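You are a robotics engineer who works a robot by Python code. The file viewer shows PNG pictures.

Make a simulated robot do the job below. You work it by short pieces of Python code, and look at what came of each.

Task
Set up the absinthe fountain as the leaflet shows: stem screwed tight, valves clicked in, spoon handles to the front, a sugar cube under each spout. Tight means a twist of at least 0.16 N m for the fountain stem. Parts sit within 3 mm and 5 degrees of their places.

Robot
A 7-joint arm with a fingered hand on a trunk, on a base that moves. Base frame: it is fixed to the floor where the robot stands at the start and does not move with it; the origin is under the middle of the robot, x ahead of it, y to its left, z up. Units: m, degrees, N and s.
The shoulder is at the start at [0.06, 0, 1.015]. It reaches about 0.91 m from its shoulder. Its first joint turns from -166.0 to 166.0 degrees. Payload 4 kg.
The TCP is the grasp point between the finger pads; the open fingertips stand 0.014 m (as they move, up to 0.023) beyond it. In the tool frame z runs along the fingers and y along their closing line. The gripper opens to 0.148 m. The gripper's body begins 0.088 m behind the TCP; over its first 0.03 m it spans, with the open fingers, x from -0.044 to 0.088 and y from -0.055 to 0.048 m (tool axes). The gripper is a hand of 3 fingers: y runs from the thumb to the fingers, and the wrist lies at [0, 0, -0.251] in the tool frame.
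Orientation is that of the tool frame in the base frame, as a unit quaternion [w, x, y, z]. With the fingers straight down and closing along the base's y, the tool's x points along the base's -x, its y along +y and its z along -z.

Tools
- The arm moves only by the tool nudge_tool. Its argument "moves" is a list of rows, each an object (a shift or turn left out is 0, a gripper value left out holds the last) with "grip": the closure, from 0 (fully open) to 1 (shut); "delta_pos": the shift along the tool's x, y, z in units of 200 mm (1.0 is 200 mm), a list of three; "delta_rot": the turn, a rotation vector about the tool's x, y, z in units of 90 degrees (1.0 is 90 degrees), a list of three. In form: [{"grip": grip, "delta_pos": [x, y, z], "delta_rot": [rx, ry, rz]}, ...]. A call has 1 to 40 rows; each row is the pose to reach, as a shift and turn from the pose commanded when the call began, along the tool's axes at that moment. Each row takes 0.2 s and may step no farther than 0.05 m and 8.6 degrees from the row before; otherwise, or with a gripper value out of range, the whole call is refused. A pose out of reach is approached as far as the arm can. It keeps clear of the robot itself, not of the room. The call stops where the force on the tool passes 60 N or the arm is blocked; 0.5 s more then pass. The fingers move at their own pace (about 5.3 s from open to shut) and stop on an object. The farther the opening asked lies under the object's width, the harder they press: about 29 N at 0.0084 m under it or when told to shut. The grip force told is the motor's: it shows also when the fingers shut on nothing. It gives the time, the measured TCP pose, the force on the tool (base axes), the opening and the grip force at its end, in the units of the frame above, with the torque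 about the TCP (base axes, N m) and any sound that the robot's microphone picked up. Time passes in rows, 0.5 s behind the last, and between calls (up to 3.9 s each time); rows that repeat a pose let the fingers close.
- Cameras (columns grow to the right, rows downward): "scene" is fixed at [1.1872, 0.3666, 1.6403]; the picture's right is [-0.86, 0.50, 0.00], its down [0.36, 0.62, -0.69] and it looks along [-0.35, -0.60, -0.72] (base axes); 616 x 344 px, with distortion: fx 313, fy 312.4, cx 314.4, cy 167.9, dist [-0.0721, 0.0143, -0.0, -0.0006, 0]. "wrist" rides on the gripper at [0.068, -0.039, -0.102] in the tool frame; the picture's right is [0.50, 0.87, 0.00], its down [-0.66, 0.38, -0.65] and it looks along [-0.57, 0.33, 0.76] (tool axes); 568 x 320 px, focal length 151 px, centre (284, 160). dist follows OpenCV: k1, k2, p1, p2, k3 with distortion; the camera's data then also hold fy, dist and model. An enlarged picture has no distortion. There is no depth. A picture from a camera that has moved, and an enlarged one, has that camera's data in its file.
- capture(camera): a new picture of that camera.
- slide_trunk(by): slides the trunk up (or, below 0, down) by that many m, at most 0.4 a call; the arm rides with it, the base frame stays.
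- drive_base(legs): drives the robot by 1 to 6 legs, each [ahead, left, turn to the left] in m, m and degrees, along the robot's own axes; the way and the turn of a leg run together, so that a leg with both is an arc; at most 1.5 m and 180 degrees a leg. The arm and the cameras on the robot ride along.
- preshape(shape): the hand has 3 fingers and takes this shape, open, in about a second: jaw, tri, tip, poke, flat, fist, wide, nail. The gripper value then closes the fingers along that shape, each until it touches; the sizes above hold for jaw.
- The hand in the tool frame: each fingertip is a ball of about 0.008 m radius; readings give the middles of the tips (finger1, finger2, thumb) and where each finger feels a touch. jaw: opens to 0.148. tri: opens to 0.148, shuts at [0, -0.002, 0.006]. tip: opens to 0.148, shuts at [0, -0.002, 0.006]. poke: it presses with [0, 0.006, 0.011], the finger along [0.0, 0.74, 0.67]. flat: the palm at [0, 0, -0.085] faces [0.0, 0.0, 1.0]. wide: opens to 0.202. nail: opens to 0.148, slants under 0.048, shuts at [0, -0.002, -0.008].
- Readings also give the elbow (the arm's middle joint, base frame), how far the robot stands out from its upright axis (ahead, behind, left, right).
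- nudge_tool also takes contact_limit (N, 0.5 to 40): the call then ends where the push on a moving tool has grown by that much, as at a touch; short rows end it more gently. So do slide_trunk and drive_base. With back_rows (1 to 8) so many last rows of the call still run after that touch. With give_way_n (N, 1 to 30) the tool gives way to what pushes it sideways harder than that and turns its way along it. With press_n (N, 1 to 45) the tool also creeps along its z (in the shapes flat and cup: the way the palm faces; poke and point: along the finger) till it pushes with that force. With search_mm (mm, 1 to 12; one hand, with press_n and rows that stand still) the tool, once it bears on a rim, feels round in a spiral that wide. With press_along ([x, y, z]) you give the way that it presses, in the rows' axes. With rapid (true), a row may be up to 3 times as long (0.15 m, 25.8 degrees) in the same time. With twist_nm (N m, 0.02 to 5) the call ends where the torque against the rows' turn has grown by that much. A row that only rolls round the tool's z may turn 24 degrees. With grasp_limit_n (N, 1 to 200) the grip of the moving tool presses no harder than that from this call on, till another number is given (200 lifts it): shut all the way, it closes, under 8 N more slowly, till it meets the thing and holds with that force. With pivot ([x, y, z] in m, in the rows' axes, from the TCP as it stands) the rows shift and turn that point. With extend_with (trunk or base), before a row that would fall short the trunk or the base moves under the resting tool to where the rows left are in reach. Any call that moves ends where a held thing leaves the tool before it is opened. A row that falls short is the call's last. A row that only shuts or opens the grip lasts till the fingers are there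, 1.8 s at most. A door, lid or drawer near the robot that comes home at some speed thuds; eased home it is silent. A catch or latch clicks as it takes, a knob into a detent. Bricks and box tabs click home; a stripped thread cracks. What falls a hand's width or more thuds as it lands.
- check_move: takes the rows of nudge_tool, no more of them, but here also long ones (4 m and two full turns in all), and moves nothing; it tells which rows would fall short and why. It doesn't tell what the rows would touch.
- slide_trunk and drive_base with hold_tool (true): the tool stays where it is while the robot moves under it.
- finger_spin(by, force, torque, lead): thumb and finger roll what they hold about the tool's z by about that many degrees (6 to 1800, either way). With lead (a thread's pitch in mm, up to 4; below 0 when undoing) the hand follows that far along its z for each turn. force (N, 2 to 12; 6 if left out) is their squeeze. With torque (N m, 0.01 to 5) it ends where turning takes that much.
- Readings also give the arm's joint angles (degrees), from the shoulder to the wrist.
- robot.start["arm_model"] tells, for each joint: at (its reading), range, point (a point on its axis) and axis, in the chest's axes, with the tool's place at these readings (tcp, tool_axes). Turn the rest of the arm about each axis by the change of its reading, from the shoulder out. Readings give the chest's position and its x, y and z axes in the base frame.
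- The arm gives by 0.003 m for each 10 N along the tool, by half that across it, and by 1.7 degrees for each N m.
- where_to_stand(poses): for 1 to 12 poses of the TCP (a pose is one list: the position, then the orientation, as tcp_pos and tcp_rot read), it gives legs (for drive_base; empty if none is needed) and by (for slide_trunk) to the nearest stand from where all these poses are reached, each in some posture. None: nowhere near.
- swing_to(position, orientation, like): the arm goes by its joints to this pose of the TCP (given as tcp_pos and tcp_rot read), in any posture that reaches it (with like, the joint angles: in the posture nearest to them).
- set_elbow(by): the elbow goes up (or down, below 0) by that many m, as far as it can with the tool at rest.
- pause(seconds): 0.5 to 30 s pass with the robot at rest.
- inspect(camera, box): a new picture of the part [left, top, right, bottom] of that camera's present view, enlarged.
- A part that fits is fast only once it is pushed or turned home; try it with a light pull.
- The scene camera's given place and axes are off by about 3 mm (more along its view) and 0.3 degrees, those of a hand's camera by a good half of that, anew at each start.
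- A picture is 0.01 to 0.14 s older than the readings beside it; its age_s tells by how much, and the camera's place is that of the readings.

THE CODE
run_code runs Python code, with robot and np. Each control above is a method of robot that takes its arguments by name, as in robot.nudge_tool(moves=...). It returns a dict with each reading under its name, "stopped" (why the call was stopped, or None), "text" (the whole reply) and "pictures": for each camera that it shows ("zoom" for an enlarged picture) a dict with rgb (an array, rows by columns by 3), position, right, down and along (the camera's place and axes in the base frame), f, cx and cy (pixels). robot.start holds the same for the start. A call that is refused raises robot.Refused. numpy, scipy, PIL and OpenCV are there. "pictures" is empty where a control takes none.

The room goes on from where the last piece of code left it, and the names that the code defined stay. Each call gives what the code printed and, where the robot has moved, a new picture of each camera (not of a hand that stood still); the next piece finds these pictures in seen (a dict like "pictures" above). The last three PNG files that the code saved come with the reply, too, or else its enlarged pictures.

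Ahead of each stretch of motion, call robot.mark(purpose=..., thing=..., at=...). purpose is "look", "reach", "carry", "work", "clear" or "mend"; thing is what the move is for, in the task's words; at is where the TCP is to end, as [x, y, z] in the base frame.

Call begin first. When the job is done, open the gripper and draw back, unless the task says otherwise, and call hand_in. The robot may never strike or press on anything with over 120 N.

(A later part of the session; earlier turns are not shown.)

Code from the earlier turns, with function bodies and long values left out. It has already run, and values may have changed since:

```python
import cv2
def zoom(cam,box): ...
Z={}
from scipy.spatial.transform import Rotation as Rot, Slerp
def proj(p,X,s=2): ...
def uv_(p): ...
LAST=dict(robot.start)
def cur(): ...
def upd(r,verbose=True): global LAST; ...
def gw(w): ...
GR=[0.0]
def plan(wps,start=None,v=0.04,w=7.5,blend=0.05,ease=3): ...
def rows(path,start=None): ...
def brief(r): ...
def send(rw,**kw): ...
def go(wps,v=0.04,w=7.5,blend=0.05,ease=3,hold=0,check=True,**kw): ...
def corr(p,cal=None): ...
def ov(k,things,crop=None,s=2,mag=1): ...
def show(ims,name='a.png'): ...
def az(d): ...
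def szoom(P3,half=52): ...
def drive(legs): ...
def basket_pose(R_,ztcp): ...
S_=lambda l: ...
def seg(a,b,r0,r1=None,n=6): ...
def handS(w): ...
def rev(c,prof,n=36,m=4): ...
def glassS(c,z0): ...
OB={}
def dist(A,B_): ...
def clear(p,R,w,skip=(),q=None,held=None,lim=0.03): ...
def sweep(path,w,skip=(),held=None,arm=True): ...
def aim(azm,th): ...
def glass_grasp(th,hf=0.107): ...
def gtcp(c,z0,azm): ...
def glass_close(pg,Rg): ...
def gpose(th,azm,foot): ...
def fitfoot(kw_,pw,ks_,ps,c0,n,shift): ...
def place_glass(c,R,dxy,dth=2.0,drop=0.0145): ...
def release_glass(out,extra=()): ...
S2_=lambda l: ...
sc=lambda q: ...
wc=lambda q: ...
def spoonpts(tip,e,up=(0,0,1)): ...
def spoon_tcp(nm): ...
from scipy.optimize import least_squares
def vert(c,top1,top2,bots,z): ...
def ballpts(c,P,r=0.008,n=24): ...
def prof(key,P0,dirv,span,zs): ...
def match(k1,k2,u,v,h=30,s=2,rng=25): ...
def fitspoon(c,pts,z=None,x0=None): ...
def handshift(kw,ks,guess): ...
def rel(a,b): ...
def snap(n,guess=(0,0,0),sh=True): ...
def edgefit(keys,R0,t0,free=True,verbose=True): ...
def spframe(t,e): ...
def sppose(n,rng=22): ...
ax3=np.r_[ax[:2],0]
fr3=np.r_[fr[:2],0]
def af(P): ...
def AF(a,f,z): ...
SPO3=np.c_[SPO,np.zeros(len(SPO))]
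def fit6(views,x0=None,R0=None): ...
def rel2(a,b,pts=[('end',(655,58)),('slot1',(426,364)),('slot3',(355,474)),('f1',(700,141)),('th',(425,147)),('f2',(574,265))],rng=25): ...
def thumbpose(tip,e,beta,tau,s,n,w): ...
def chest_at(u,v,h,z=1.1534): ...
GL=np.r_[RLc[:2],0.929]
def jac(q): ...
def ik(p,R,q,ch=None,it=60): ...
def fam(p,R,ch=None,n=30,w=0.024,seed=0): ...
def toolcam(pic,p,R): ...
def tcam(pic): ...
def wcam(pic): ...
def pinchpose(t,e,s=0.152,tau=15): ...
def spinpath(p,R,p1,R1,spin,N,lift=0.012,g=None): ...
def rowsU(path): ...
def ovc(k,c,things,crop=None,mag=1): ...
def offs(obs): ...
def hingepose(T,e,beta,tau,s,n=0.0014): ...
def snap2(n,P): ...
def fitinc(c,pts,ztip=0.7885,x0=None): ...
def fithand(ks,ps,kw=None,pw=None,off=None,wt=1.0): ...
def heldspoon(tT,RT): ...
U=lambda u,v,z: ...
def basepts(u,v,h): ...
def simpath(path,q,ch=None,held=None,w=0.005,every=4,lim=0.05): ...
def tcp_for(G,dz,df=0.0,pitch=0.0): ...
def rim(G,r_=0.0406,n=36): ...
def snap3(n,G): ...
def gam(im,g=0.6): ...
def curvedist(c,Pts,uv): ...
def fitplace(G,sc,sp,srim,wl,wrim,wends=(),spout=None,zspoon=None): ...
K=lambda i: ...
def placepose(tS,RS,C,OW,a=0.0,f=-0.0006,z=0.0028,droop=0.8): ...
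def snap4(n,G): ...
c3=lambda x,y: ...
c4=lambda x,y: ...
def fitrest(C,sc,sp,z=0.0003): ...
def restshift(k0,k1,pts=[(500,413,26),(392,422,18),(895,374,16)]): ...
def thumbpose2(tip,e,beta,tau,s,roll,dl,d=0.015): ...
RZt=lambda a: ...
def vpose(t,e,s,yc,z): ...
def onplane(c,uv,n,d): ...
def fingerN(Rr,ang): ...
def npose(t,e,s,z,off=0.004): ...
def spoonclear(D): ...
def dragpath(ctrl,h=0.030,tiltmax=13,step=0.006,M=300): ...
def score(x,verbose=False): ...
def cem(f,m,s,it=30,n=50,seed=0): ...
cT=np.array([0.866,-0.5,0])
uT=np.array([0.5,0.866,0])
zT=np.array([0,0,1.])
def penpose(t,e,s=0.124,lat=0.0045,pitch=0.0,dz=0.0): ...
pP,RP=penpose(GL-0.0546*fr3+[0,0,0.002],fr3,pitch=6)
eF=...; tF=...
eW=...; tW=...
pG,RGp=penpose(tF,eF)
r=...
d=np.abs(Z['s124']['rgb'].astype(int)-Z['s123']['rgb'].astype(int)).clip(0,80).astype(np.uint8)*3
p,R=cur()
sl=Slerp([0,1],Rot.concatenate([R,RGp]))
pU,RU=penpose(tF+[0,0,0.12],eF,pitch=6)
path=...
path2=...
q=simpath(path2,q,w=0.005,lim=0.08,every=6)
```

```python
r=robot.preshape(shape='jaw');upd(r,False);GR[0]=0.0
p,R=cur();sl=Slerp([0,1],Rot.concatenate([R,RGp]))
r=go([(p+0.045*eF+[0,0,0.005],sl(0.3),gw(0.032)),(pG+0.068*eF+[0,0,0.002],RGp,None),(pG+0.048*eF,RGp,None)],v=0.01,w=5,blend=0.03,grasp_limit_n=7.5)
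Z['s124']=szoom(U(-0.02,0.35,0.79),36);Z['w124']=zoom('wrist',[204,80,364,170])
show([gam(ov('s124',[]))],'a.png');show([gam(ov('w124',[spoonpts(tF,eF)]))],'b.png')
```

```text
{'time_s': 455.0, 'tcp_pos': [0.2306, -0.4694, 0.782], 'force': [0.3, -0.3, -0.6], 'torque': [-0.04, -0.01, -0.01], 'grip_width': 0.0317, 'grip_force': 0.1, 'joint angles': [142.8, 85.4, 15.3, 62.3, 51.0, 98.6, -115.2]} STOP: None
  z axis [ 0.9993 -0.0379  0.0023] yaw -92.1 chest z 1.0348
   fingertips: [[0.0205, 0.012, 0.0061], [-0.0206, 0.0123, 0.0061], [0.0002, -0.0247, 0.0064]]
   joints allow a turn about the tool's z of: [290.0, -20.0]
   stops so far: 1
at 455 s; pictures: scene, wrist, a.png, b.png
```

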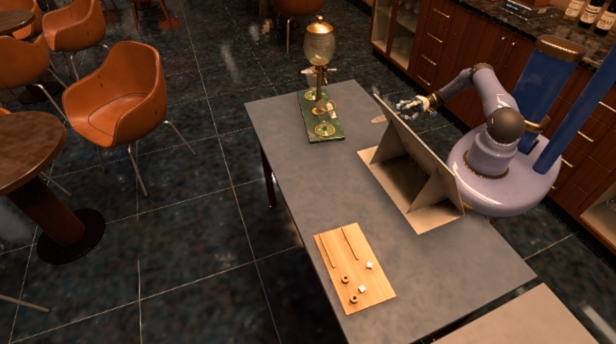

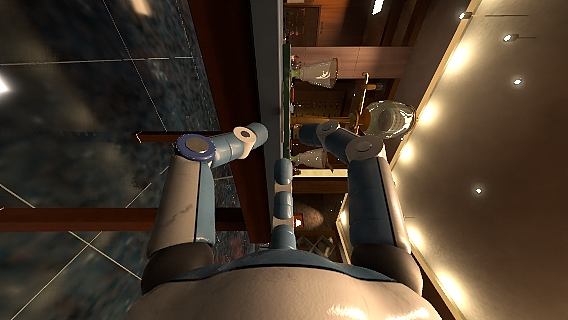

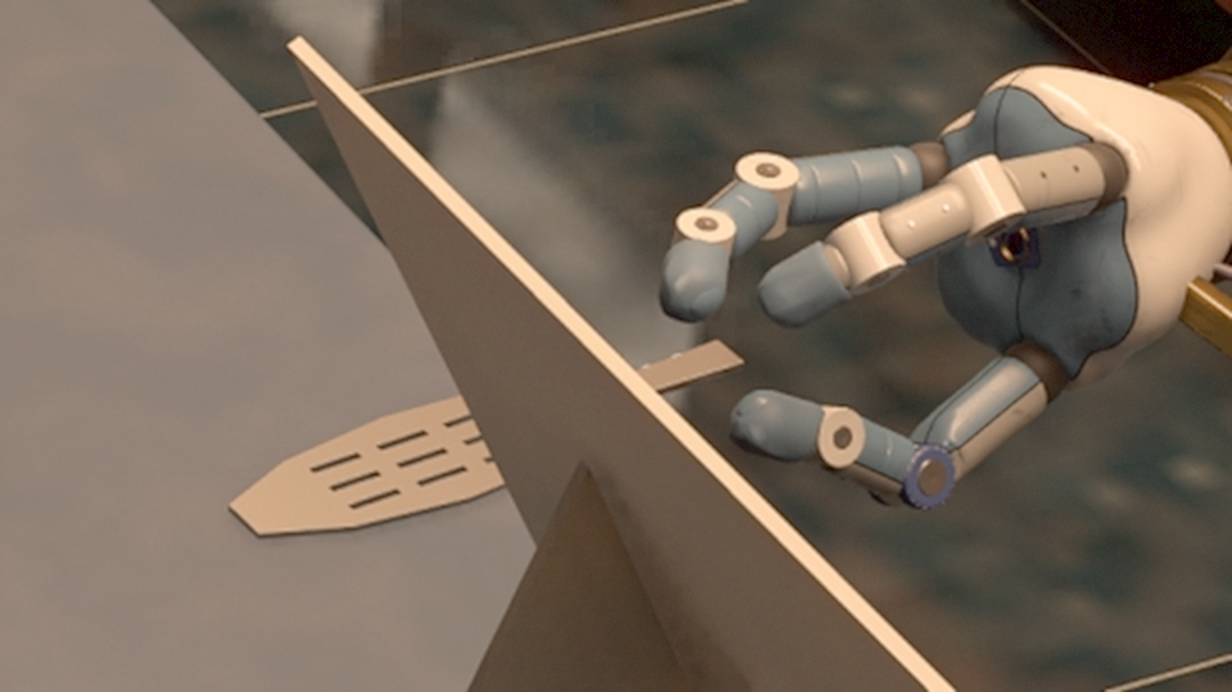

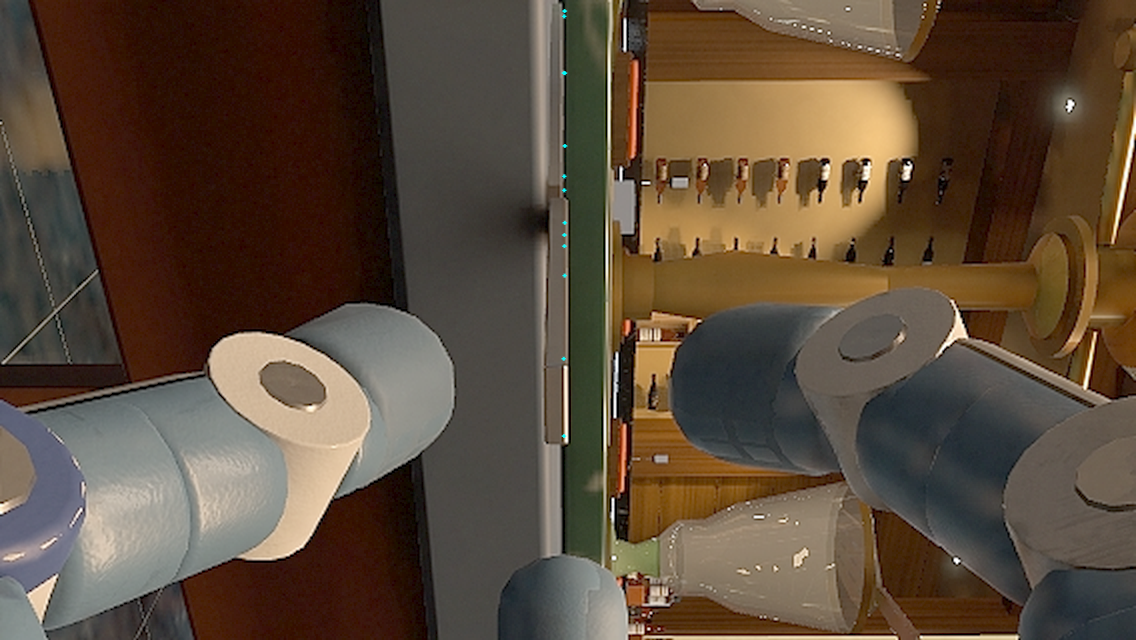

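```python
p,R=cur();cw=wcam(Z['w124']);cs=corr(Z['s124']);Rs=spframe(None,eF);SP=lambda s,l,n:tF+Rs.apply([s,l,n])
tips=p+R.apply(LAST['fingertips'])
def f(d):
    o=[proj(cw,SP(*k)+d)-uv for k,uv in {(0.1625,-0.0057,-0.0006):(557.5,366),(0.1625,0.0057,-0.0006):(557.5,442),(0.1032,-0.0039,-0.0006):(558.5,199),(0.1028,-0.0061,-0.001):(555,186)}.items()]
    o+=[proj(cs,P-d)-uv for P,uv in zip(tips,((787,297),(690,293),(759,421)))]
    return np.concatenate(o)
r_=least_squares(f,np.zeros(3),x_scale=0.001);dG=r_.x;print(dG,r_.fun.round(1))
print(Rs.inv().apply(dG))
im=ov('s124',[tips-dG])
for P in tips-dG:
    u,v=proj(cs,P);cv2.circle(im,(int(u),int(v)),int(0.0088*cs['f']*2/((P-cs['position'])@cs['along'])),(0,255,255),1)
show([gam(im[150:550,560:1060])],'a.png')
```

```text
[-0.0002 -0.0013 -0.0011] [-0.4  1.9  0.2  1.7  0.8 -1.2  1.8 -2.   1.3 -2.   0.8 -3.5 -0.9  1.3]
[ 0.0002  0.0014 -0.0011]
at 455 s; pictures: a.png
```

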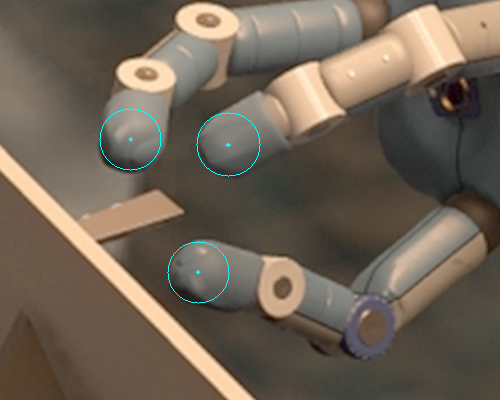

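```python
pG,RGp=penpose(tF+dG,eF,s=0.124,lat=0.0047,dz=0.0005)
r=go([(pG,RGp,gw(0.016))],v=0.006)
Z['s125']=szoom(U(-0.02,0.35,0.79),36);Z['w125']=zoom('wrist',[204,100,364,190])
show([gam(ov('s125',[]))],'a.png');show([gam(ov('w125',[spoonpts(tF+dG,eF)]))],'b.png');print(RGp.inv().apply(cur()[0]-pG)@np.c_[cT,uT,zT])
```

```text
{'time_s': 457.2, 'tcp_pos': [0.2776, -0.4732, 0.7821], 'force': [0.9, 0.0, -0.1], 'torque': [-0.02, 0.01, 0.0], 'grip_width': 0.0156, 'grip_force': 0.0, 'joint angles': [140.2, 83.2, 17.0, 69.5, 52.8, 92.7, -117.9]} STOP: None
  z axis [ 0.9992 -0.0391  0.0029] yaw -92.14 chest z 1.0348
   fingertips: [[0.0146, 0.0081, 0.0061], [-0.0133, 0.0076, 0.006], [0.0005, -0.0161, 0.0061]]
   joints allow a turn about the tool's z of: [290.0, -50.0]
   stops so far: 1
[-0.0006  0.0007  0.    ]
at 457 s; pictures: scene, wrist, a.png, b.png
```

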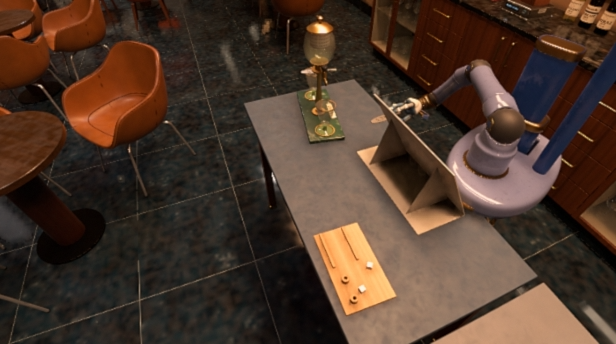

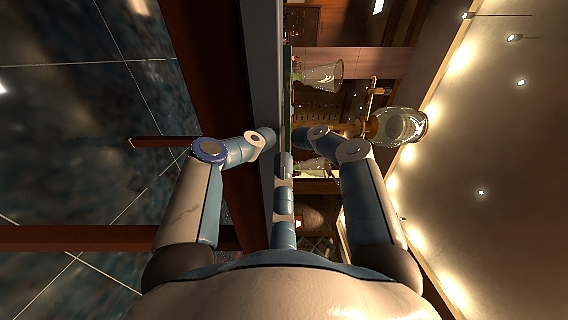

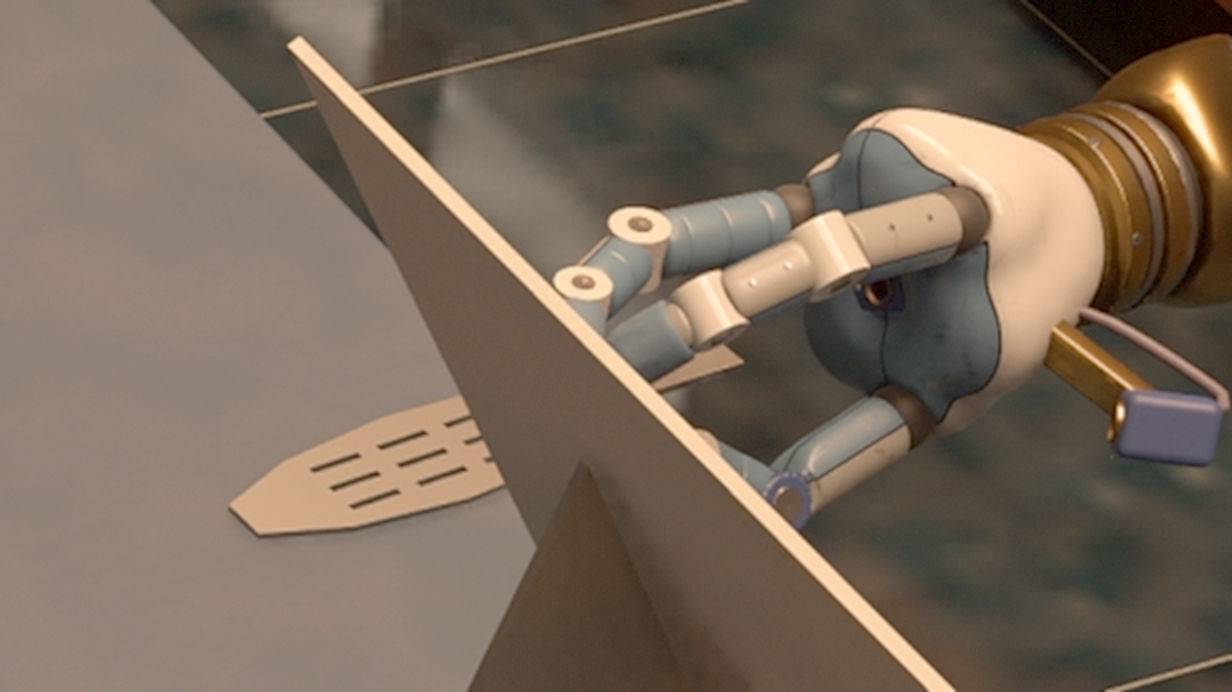

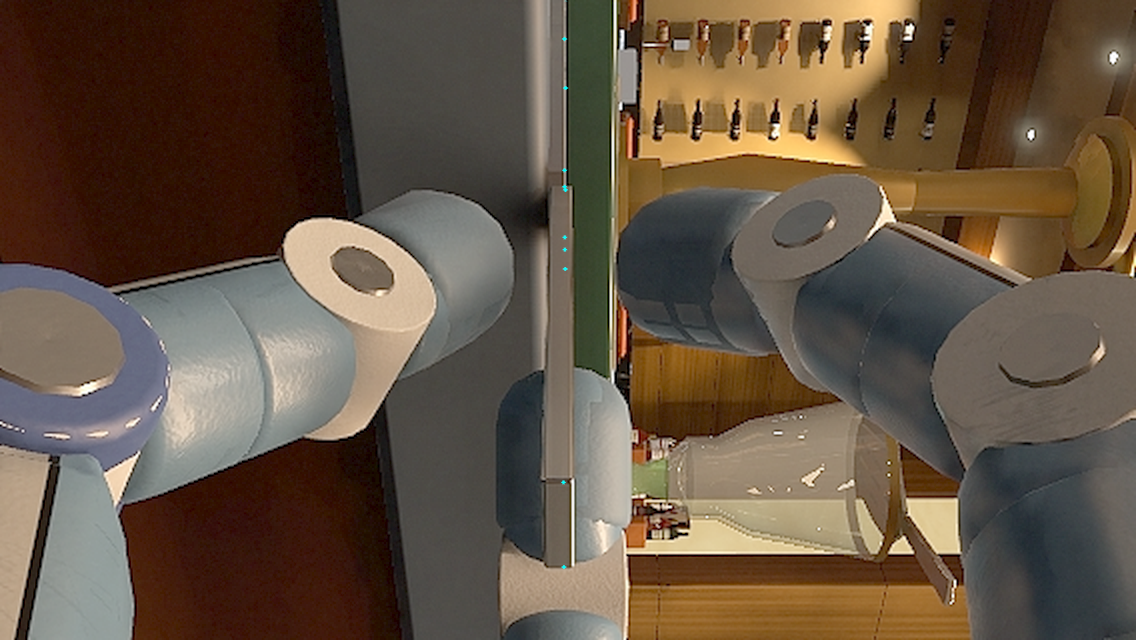

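```python
pG,RGp=penpose(tF+dG,eF,s=0.124,lat=0.0044,dz=0.0005)
r=send(rows([(pG,RGp,GR[0])]+[(pG,RGp,1.0)]*4),grasp_limit_n=7.5)
Z['s126']=szoom(U(-0.02,0.35,0.79),36);Z['w126']=zoom('wrist',[204,100,364,190])
show([gam(ov('s126',[]))],'a.png');show([gam(ov('w126',[spoonpts(tF+dG,eF)]))],'b.png');CUZ=np.c_[cT,uT,zT];print(RGp.inv().apply(cur()[0]-pG)@CUZ,np.array(LAST['fingertips'])@CUZ)
```

```text
{'time_s': 459.0, 'tcp_pos': [0.277, -0.4714, 0.781], 'force': [0.5, 0.5, 0.5], 'torque': [0.0, -0.01, -0.03], 'grip_width': 0.0012, 'grip_force': 5.3, 'joint angles': [140.3, 83.0, 16.9, 69.7, 52.6, 92.5, -118.5]} STOP: None
  z axis [ 0.9993 -0.0374  0.0004] yaw -92.13 chest z 1.0348
   mean force: [-0.06, -0.26, 0.22]
   fingertips: [[0.0072, 0.0049, 0.0058], [-0.005, 0.0033, 0.005], [-0.0001, -0.008, 0.0059]]
   touch: [[0.0046, 0.0001, 0.0058], [-0.0005, -0.0001, 0.0054], [0.0028, -0.003, 0.0053]]
   joints allow a turn about the tool's z of: [300.0, -50.0]
   stops so far: 1
[ 0.0008 -0.0004 -0.0007] [[ 0.0038  0.0078  0.0058]
 [-0.006   0.0004  0.005 ]
 [ 0.0039 -0.007   0.0059]]
at 459 s; pictures: scene, wrist, a.png, b.png
```

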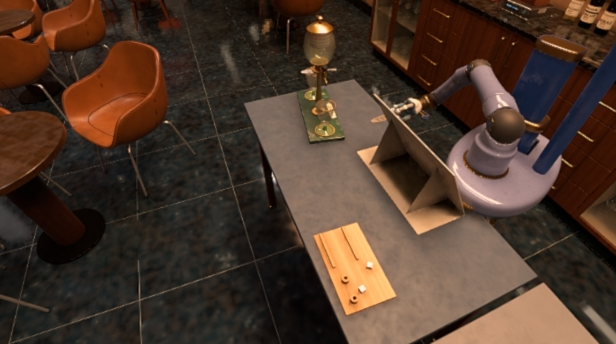

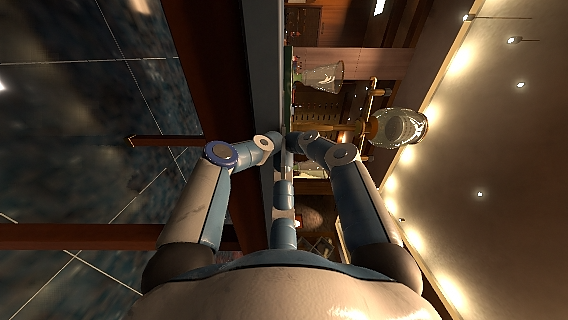

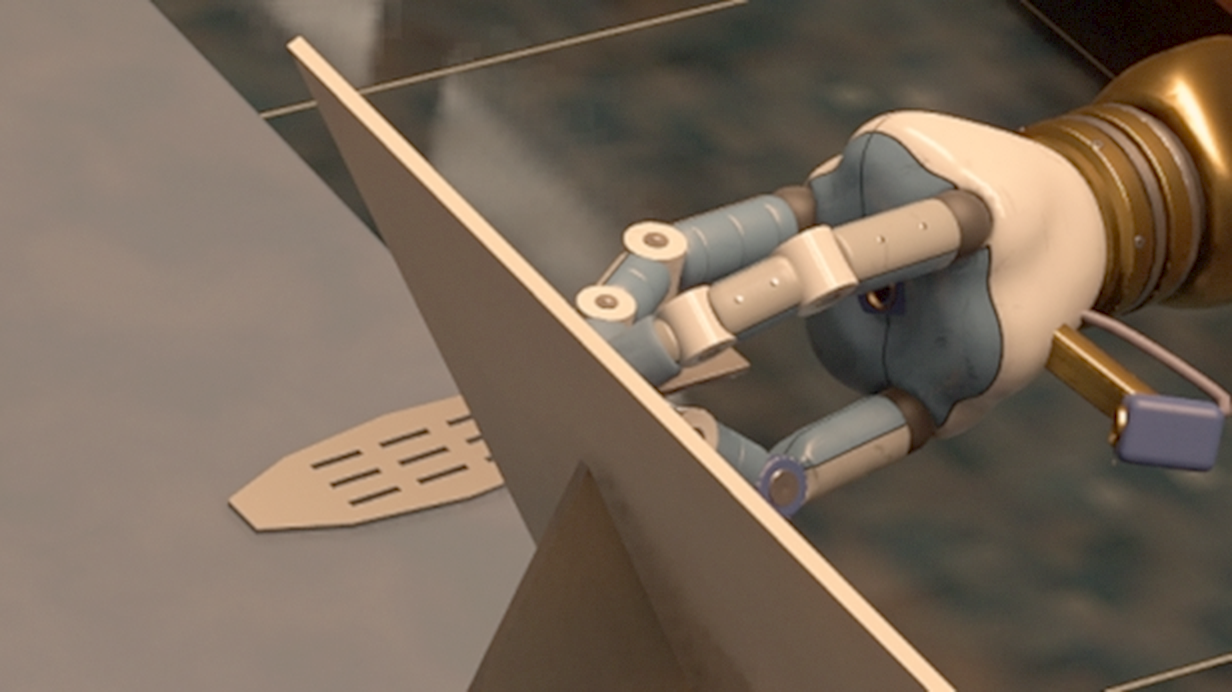

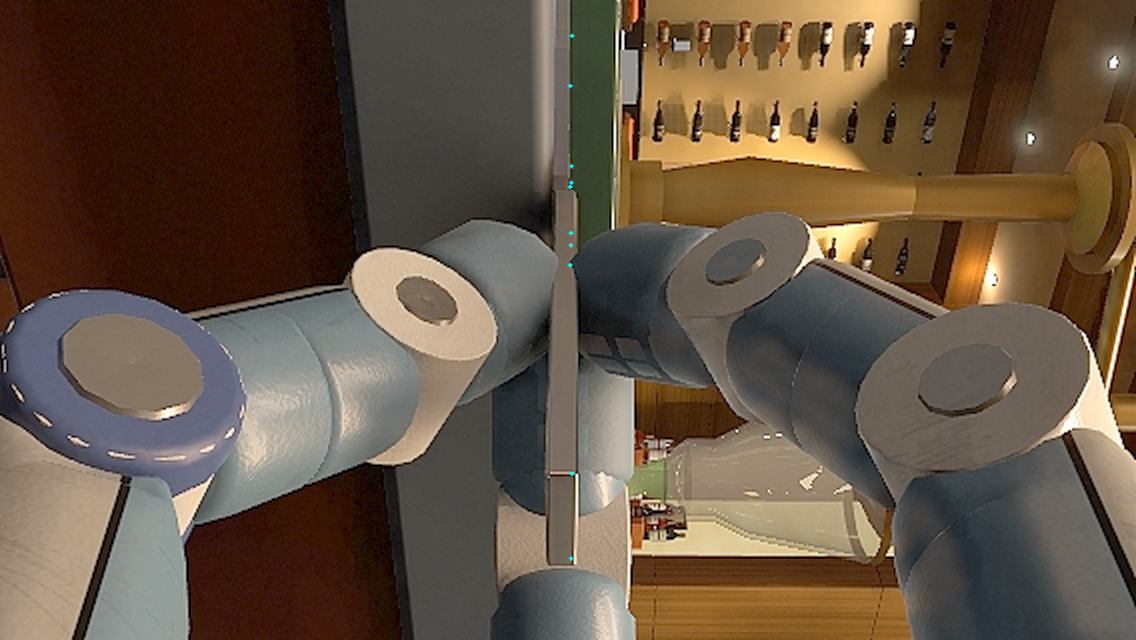

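```python
pP,RP=penpose(GL-0.0546*fr3+[0,0,0.002],fr3,pitch=6)
robot.mark(purpose='carry',thing='spoon',at=[float(x) for x in pP])
p1,R1=penpose(tF+dG,eF,s=0.124,lat=0.0044,dz=0.025,pitch=5)
r=go([(p1,R1,None)],v=0.005,grasp_limit_n=9)
Z['s127']=szoom(U(-0.02,0.35,0.79),36);Z['w127']=zoom('wrist',[174,70,394,194])
show([gam(ov('s127',[]))],'a.png');show([gam(ov('w127',[]))],'b.png');print(np.array(LAST['fingertips'])@CUZ)
```

```text
{'time_s': 460.7, 'tcp_pos': [0.2777, -0.472, 0.8059], 'force': [0.5, 0.8, -0.3], 'torque': [0.0, 0.05, -0.01], 'grip_width': 0.0012, 'grip_force': 7.0, 'joint angles': [141.4, 82.7, 18.8, 70.6, 54.1, 95.2, -117.4]} STOP: None
  z axis [ 0.9959 -0.0439  0.0793] yaw -89.9 chest z 1.0348
   fingertips: [[0.007, 0.0037, 0.006], [-0.005, 0.0033, 0.005], [-0.0004, -0.0086, 0.0057]]
   touch: [[0.0039, -0.0008, 0.0059], [0.0003, 0.0001, 0.0047], [0.0029, -0.0028, 0.0061]]
   joints allow a turn about the tool's z of: [290.0, -40.0]
   stops so far: 1
[[ 0.0042  0.0067  0.006 ]
 [-0.006   0.0004  0.005 ]
 [ 0.004  -0.0076  0.0057]]
at 461 s; pictures: scene, wrist, a.png, b.png
```

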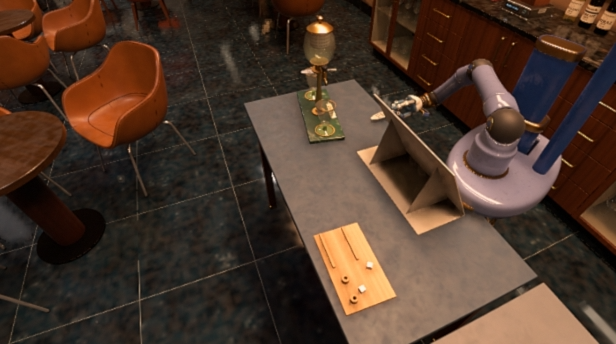

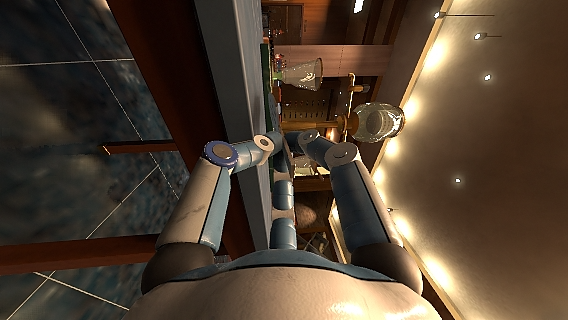

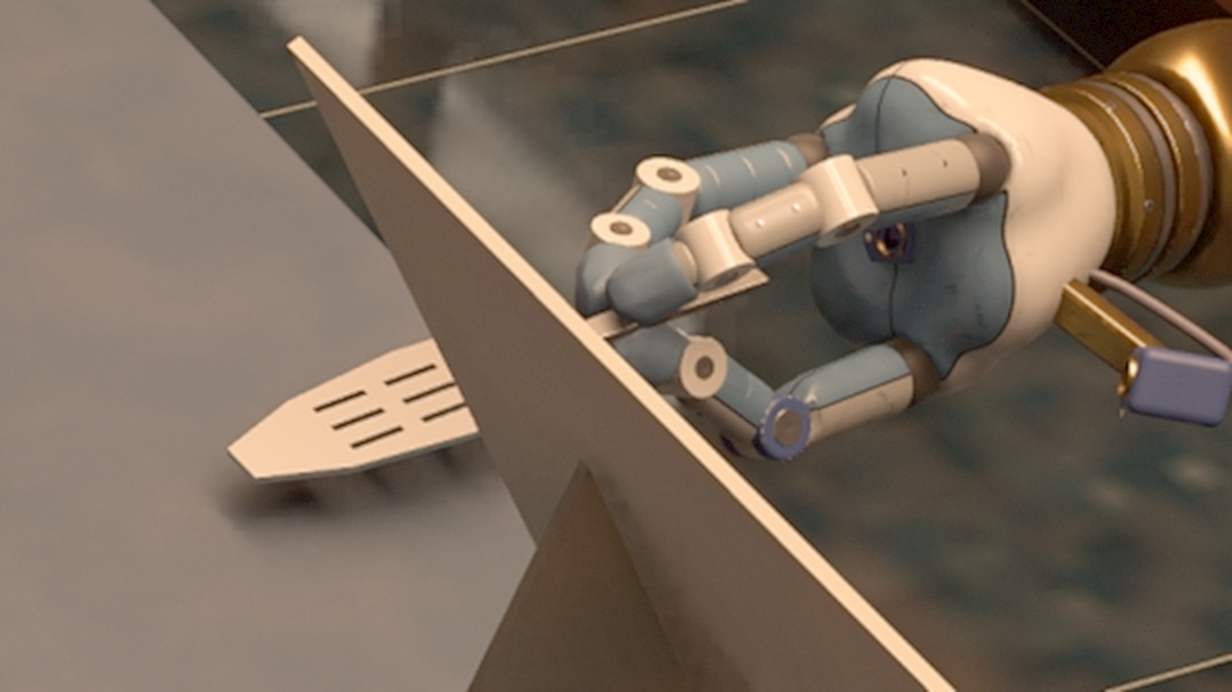

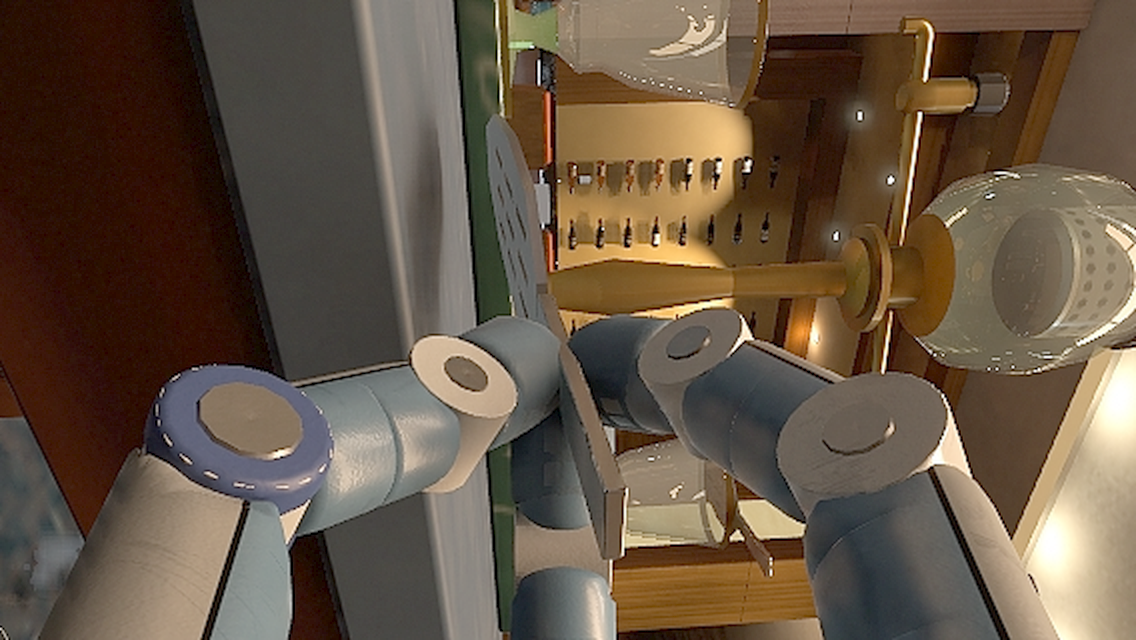

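```python
def fithold(ks,ps,kw,pw,d0):
    p,R=cur();cs_=corr(Z[ks]);tc=tcam(Z[kw]);R0=Rot.from_matrix(np.c_[-zT,-cT,uT])
    def mk(x): Rt=R0*Rot.from_rotvec(x[3:6]);return CUZ@x[:3]-Rt.apply([0.124,0,-0.0006]),Rt
    def f(x):
        t,Rt=mk(x);S=p-d0+x[6:9]+R.apply(t+Rt.apply(SPO3));o=[proj(cs_,S[i])-uv for i,uv in ps.items()]
        o+=[0.7*(proj(tc,t+Rt.apply(k))-uv) for k,uv in pw.items()]
        return np.concatenate(o+[x[6:9]*800])
    r_=least_squares(f,np.r_[0.004,0,0.006,np.zeros(6)],loss='soft_l1',x_scale=0.001);x=r_.x;t,Rt=mk(x)
    print('s=124 at (left,up,fwd)',(x[:3]*1000).round(1),'in hand roll,droop,yaw',np.round(np.degrees(x[3:6])*[1,-1,1],1),'shift',np.round(x[6:]*1000,1),'rms',np.sqrt((r_.fun**2).mean()).round(2),'world yaw,droop,roll',((R*Rt).as_euler('ZYX',degrees=True)*[1,-1,1]).round(1));return t,Rt
HE=[(0.1625,-0.0057,-0.002),(0.1625,-0.0057,0.0008),(0.1625,0.0057,-0.002),(0.1625,0.0057,0.0008)]
tB,RB=fithold('s127',{0:(229,449),13:(255,476),1:(283,403),12:(353,466),7:(768,278)},'w127',{**dict(zip(HE,((605,489),(627,487),(605,560),(625,557)))),(0.1032,-0.0039,-0.002):(538,295),(0,-0.007,-0.001):(496,115)},dG)
```

```text
s=124 at (left,up,fwd) [6.1 0.5 3.8] in hand roll,droop,yaw [-0.6  9.2 -2.5] shift [ 2.4 -1.2 -0. ] rms 1.61 world yaw,droop,roll [175.    4.6  -0.7]
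at 461 s; pictures: none, as the robot has not moved
```

```python
RB=Rot.from_matrix(np.c_[-zT,-cT,uT])*Rot.from_rotvec(np.radians([-0.6,-9.2,-1.8]));tB=CUZ@np.array([0.0045,0.0003,0.0062])-RB.apply([0.124,0,-0.0006])
tT,RT=tB,RB;HS=heldspoon(tT,RT)
pP,RP=tcp_for(GL+[0.001,-0.0005,0.001],0.012,0.003);p,R=cur();q=np.array(LAST['joint angles'])
_,R1=penpose(tF,eF,pitch=9.2)
wps=[(p+[0,0,0.03],R1,None),(np.r_[(p-0.03*eF)[:2],0.925],R1,None),(pP+0.11*fr3-0.04*ax3+[0,0,0.014],RP,None),(pP+0.02*fr3-0.008*ax3+[0,0,0.008],RP,None),(pP,RP,None)]
path=plan(wps,v=0.015,blend=0.05);print(len(path));simpath(path,q,w=0.003,held=HS,lim=0.06,every=6);print(robot.check_move(moves=rows(path))['text'])
```

```text
28
0 [ 142.   82.   19.   71.   54.   95. -117.] 0.0
6 [ 143.   73.   23.   81.   58.   95. -116.] 0.0
12 [ 142.   63.   27.   97.   67.   85. -121.] 0.0
18 [ 140.   60.   34.  111.   84.   71. -135.] 0.0
24 [ 132.   62.   39.  112.   93.   65. -142.] 0.2
27 [ 128.   65.   40.  111.   97.   62. -146.] 0.0
{'held-gL': (14.4, 27), 'cam-leaflet': (15.5, 26), 'held-pipeL': (53.5, 23), 'th-gL': (23.0, 27), 'f1-gL': (32.3, 27), 'f2-gL': (27.9, 27), 'body-leaflet': (50.4, 27)}
every row is in reach
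fingertips at the last pose, as now bent (base frame): [[0.562, -0.482, 0.95], [0.559, -0.492, 0.943], [0.563, -0.483, 0.936]]
at 461 s; pictures: scene, wrist
```

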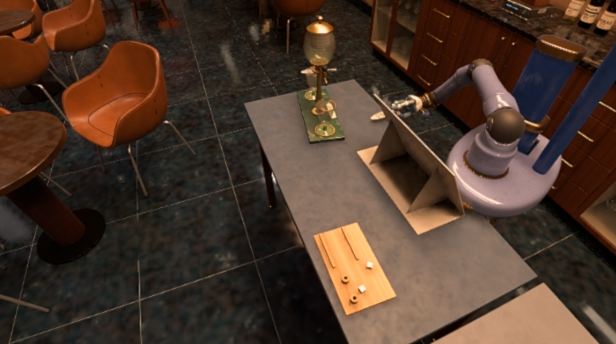

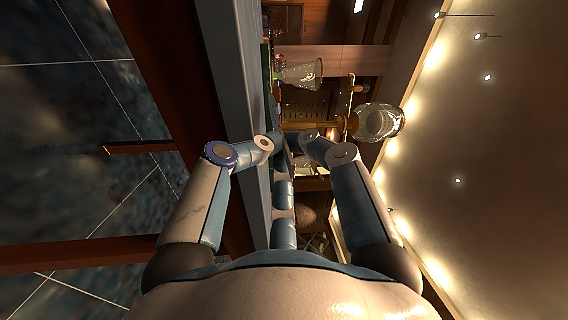

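```python
wps=[(p+[0,0,0.03],R1,None),(np.r_[(p-0.03*eF)[:2],0.925],R1,None),(pP+0.11*fr3-0.035*ax3+[0,0,0.012],RP,None)]
r=go(wps,v=0.014,blend=0.05,ease=4)
Z['s128']=szoom(cur()[0]-0.04*fr3,40);Z['w128']=zoom('wrist',[174,70,394,194])
show([gam(ov('s128',[]))],'a.png');show([gam(ov('w128',[]))],'b.png');print(np.array(LAST['fingertips'])@CUZ)
```

```text
{'time_s': 465.4, 'tcp_pos': [0.4419, -0.4817, 0.9539], 'force': [-0.2, -0.1, -0.4], 'torque': [-0.02, 0.07, 0.01], 'grip_width': 0.0024, 'grip_force': 8.6, 'joint angles': [139.5, 59.2, 33.9, 111.6, 84.6, 71.5, -135.6]} STOP: None
  z axis [ 0.9399 -0.3001  0.163 ] yaw -102.48 chest z 1.0348
   fingertips: [[0.007, 0.0037, 0.006], [-0.005, 0.0033, 0.005], [-0.0004, -0.0086, 0.0057]]
   touch: [[0.0043, -0.0007, 0.0041], [0.0, -0.0004, 0.0047], [0.0034, -0.0043, 0.006]]
   joints allow a turn about the tool's z of: [300.0, -30.0]
   stops so far: 1
[[ 0.0042  0.0067  0.006 ]
 [-0.006   0.0004  0.005 ]
 [ 0.004  -0.0076  0.0057]]
at 465 s; pictures: scene, wrist, a.png, b.png
```

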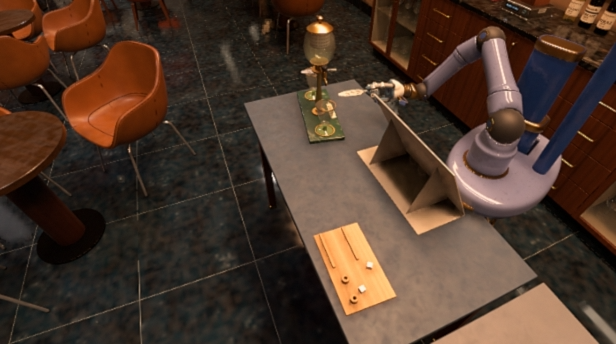

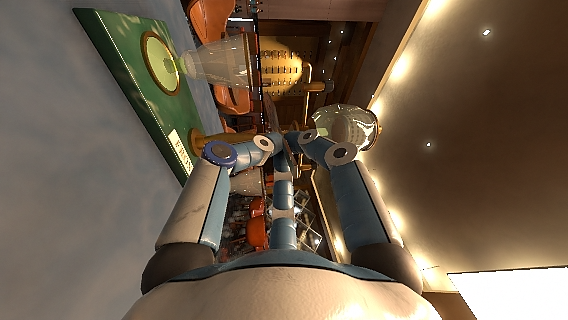

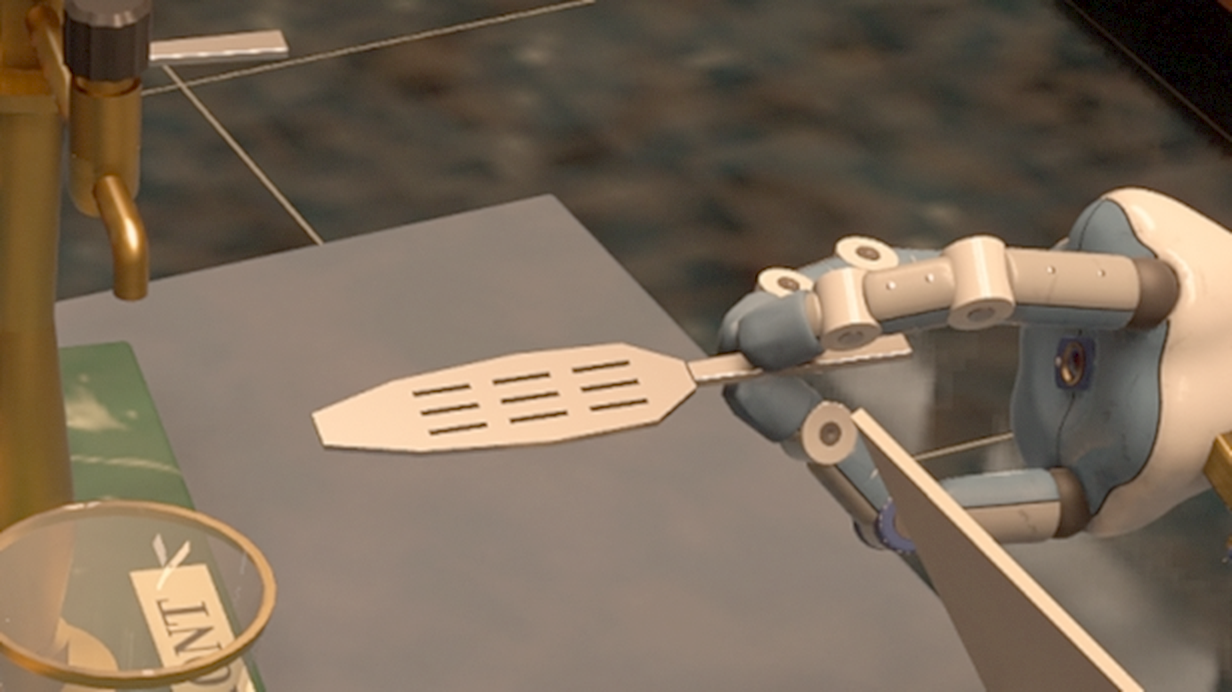

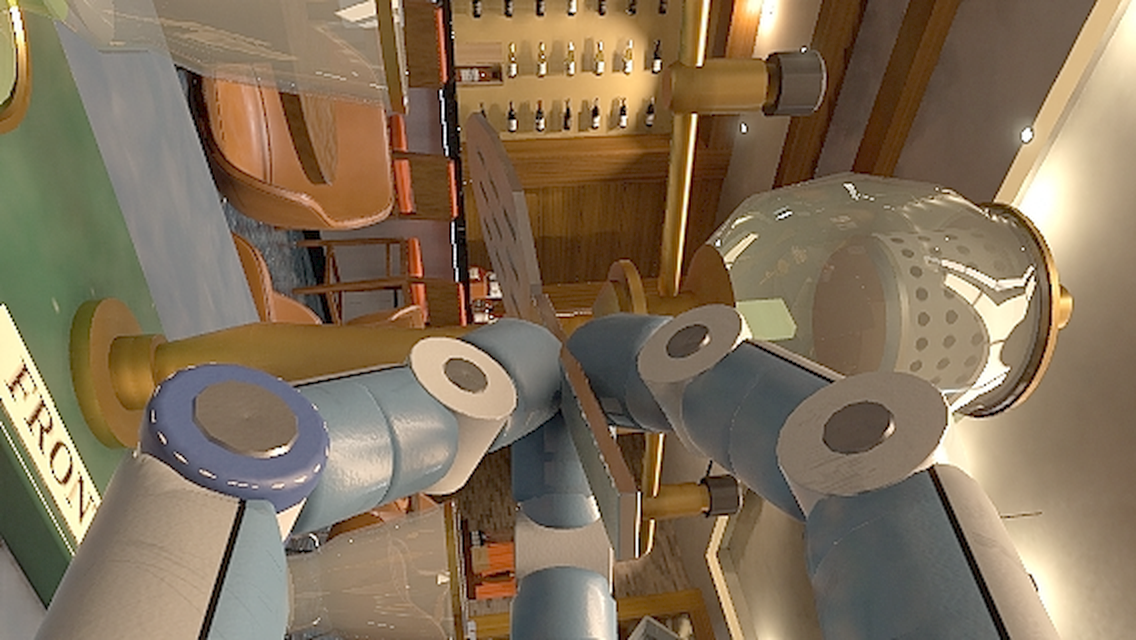

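```python
ps={0:(312,413),13:(324,446),1:(393,380),12:(419,450),2:(517,354),11:(549,439),3:(625,343),10:(657,421),4:(689,363),9:(697,389),7:(912,352)}
pw={**dict(zip(HE,((619,491),(641,489),(617,560),(638,557)))),(0.1032,-0.0039,-0.002):(533,297),(0,-0.007,-0.001):(478,113)}
tB,RB=fithold('s128',ps,'w128',pw,dG)
tB,RB=fithold('s128',ps,'w128',pw,dG+[-0.002,0.001,0])
Z['g128']=szoom(GL+[0,0,-0.03],44)
show([gam(ov('g128',[rim(GL),rim(np.r_[GL[:2],0.8022],0.0385),np.array([[*GL[:2],z] for z in (1.0,1.005,1.01,1.015)])]))],'a.png')
show([gam(ov(seen['wrist'],[rim(GL)],(400,20,700,220),mag=4))],'b.png')
```

```text
s=124 at (left,up,fwd) [6.4 0.3 3.1] in hand roll,droop,yaw [ 1.4 12.1 -1.9] shift [ 0.2 -0.8 -0.7] rms 1.99 world yaw,droop,roll [160.1   2.6   1.9]
s=124 at (left,up,fwd) [7.1 0.2 2.4] in hand roll,droop,yaw [ 1.4 12.  -2. ] shift [-1.  -0.2 -0.3] rms 2.04 world yaw,droop,roll [160.1   2.6   1.9]
at 465 s; pictures: a.png, b.png
```

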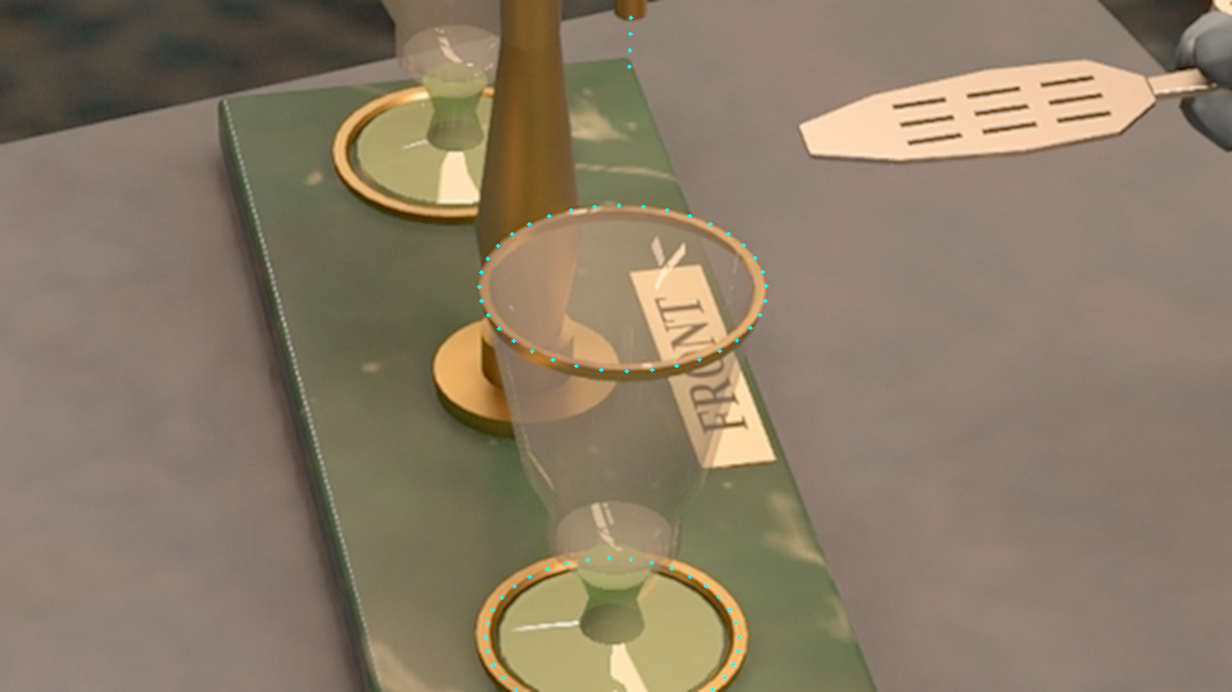

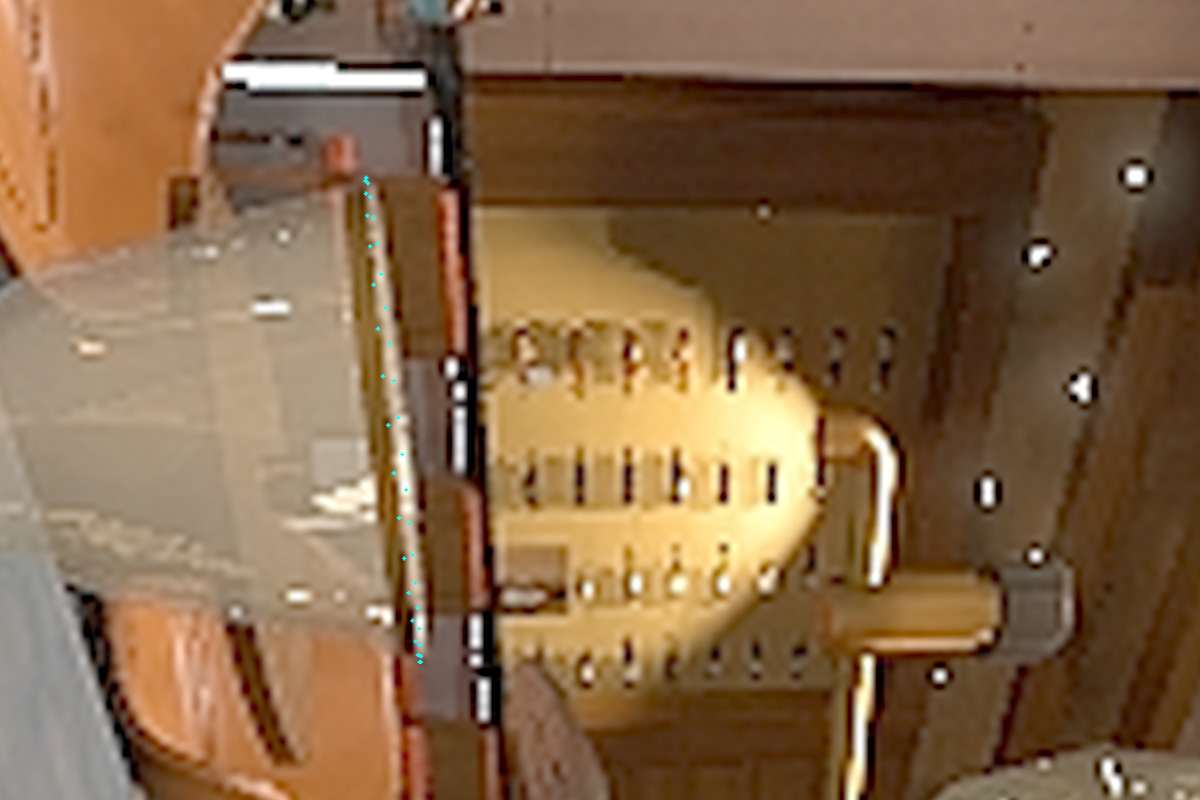

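```python
tB,RB=fithold('s128',ps,'w128',pw,dG)
tT,RT=tB,RB;HS=heldspoon(tT,RT);OF5=np.array([-0.0004,-0.0005,-0.0004])
pP,RP=tcp_for(GL+OF5,0.008,0.0,pitch=-1.0);print(RP.apply(zT),clear(pP,RP,0.003,held=HS))
r=go([(pP+0.025*fr3-0.01*ax3+[0,0,0.01],RP,None),(pP,RP,None)],v=0.011,blend=0.03,ease=4)
Z['s129']=szoom(GL+0.02*fr3+[0,0,0.01],36);Z['w129']=zoom('wrist',[174,70,394,194]);Z['w129b']=zoom('wrist',[214,66,334,134])
show([gam(ov('s129',[]))],'a.png');show([gam(ov('w129',[]))],'b.png');show([gam(ov('w129b',[]))],'c.png');print(np.array(LAST['fingertips'])@CUZ)
```

```text
s=124 at (left,up,fwd) [6.4 0.3 3.1] in hand roll,droop,yaw [ 1.4 12.1 -1.9] shift [ 0.2 -0.8 -0.7] rms 1.99 world yaw,droop,roll [160.1   2.6   1.9]
[ 0.927  -0.2993  0.2262] {'f1-gL': 25.6, 'f2-gL': 21.7, 'th-gL': 17.0, 'cam-leaflet': 22.3, 'held-gL': 8.4}
{'time_s': 468.7, 'tcp_pos': [0.5584, -0.4879, 0.9349], 'force': [-0.1, -0.3, -0.3], 'torque': [0.0, 0.04, -0.02], 'grip_width': 0.0014, 'grip_force': 9.0, 'joint angles': [127.5, 68.5, 39.9, 108.1, 96.5, 65.4, -145.4]} STOP: None
  z axis [ 0.9275 -0.3016  0.2209] yaw -100.42 chest z 1.0336
   fingertips: [[0.007, 0.0037, 0.006], [-0.005, 0.0033, 0.005], [-0.0004, -0.0086, 0.0057]]
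   touch: [[0.0045, -0.0002, 0.0048], [0.0001, -0.0008, 0.0042], [0.0031, -0.0033, 0.0061]]
   joints allow a turn about the tool's z of: [310.0, -30.0]
   stops so far: 1
[[ 0.0042  0.0067  0.006 ]
 [-0.006   0.0004  0.005 ]
 [ 0.004  -0.0076  0.0057]]
at 469 s; pictures: scene, wrist, a.png, b.png, c.png
```

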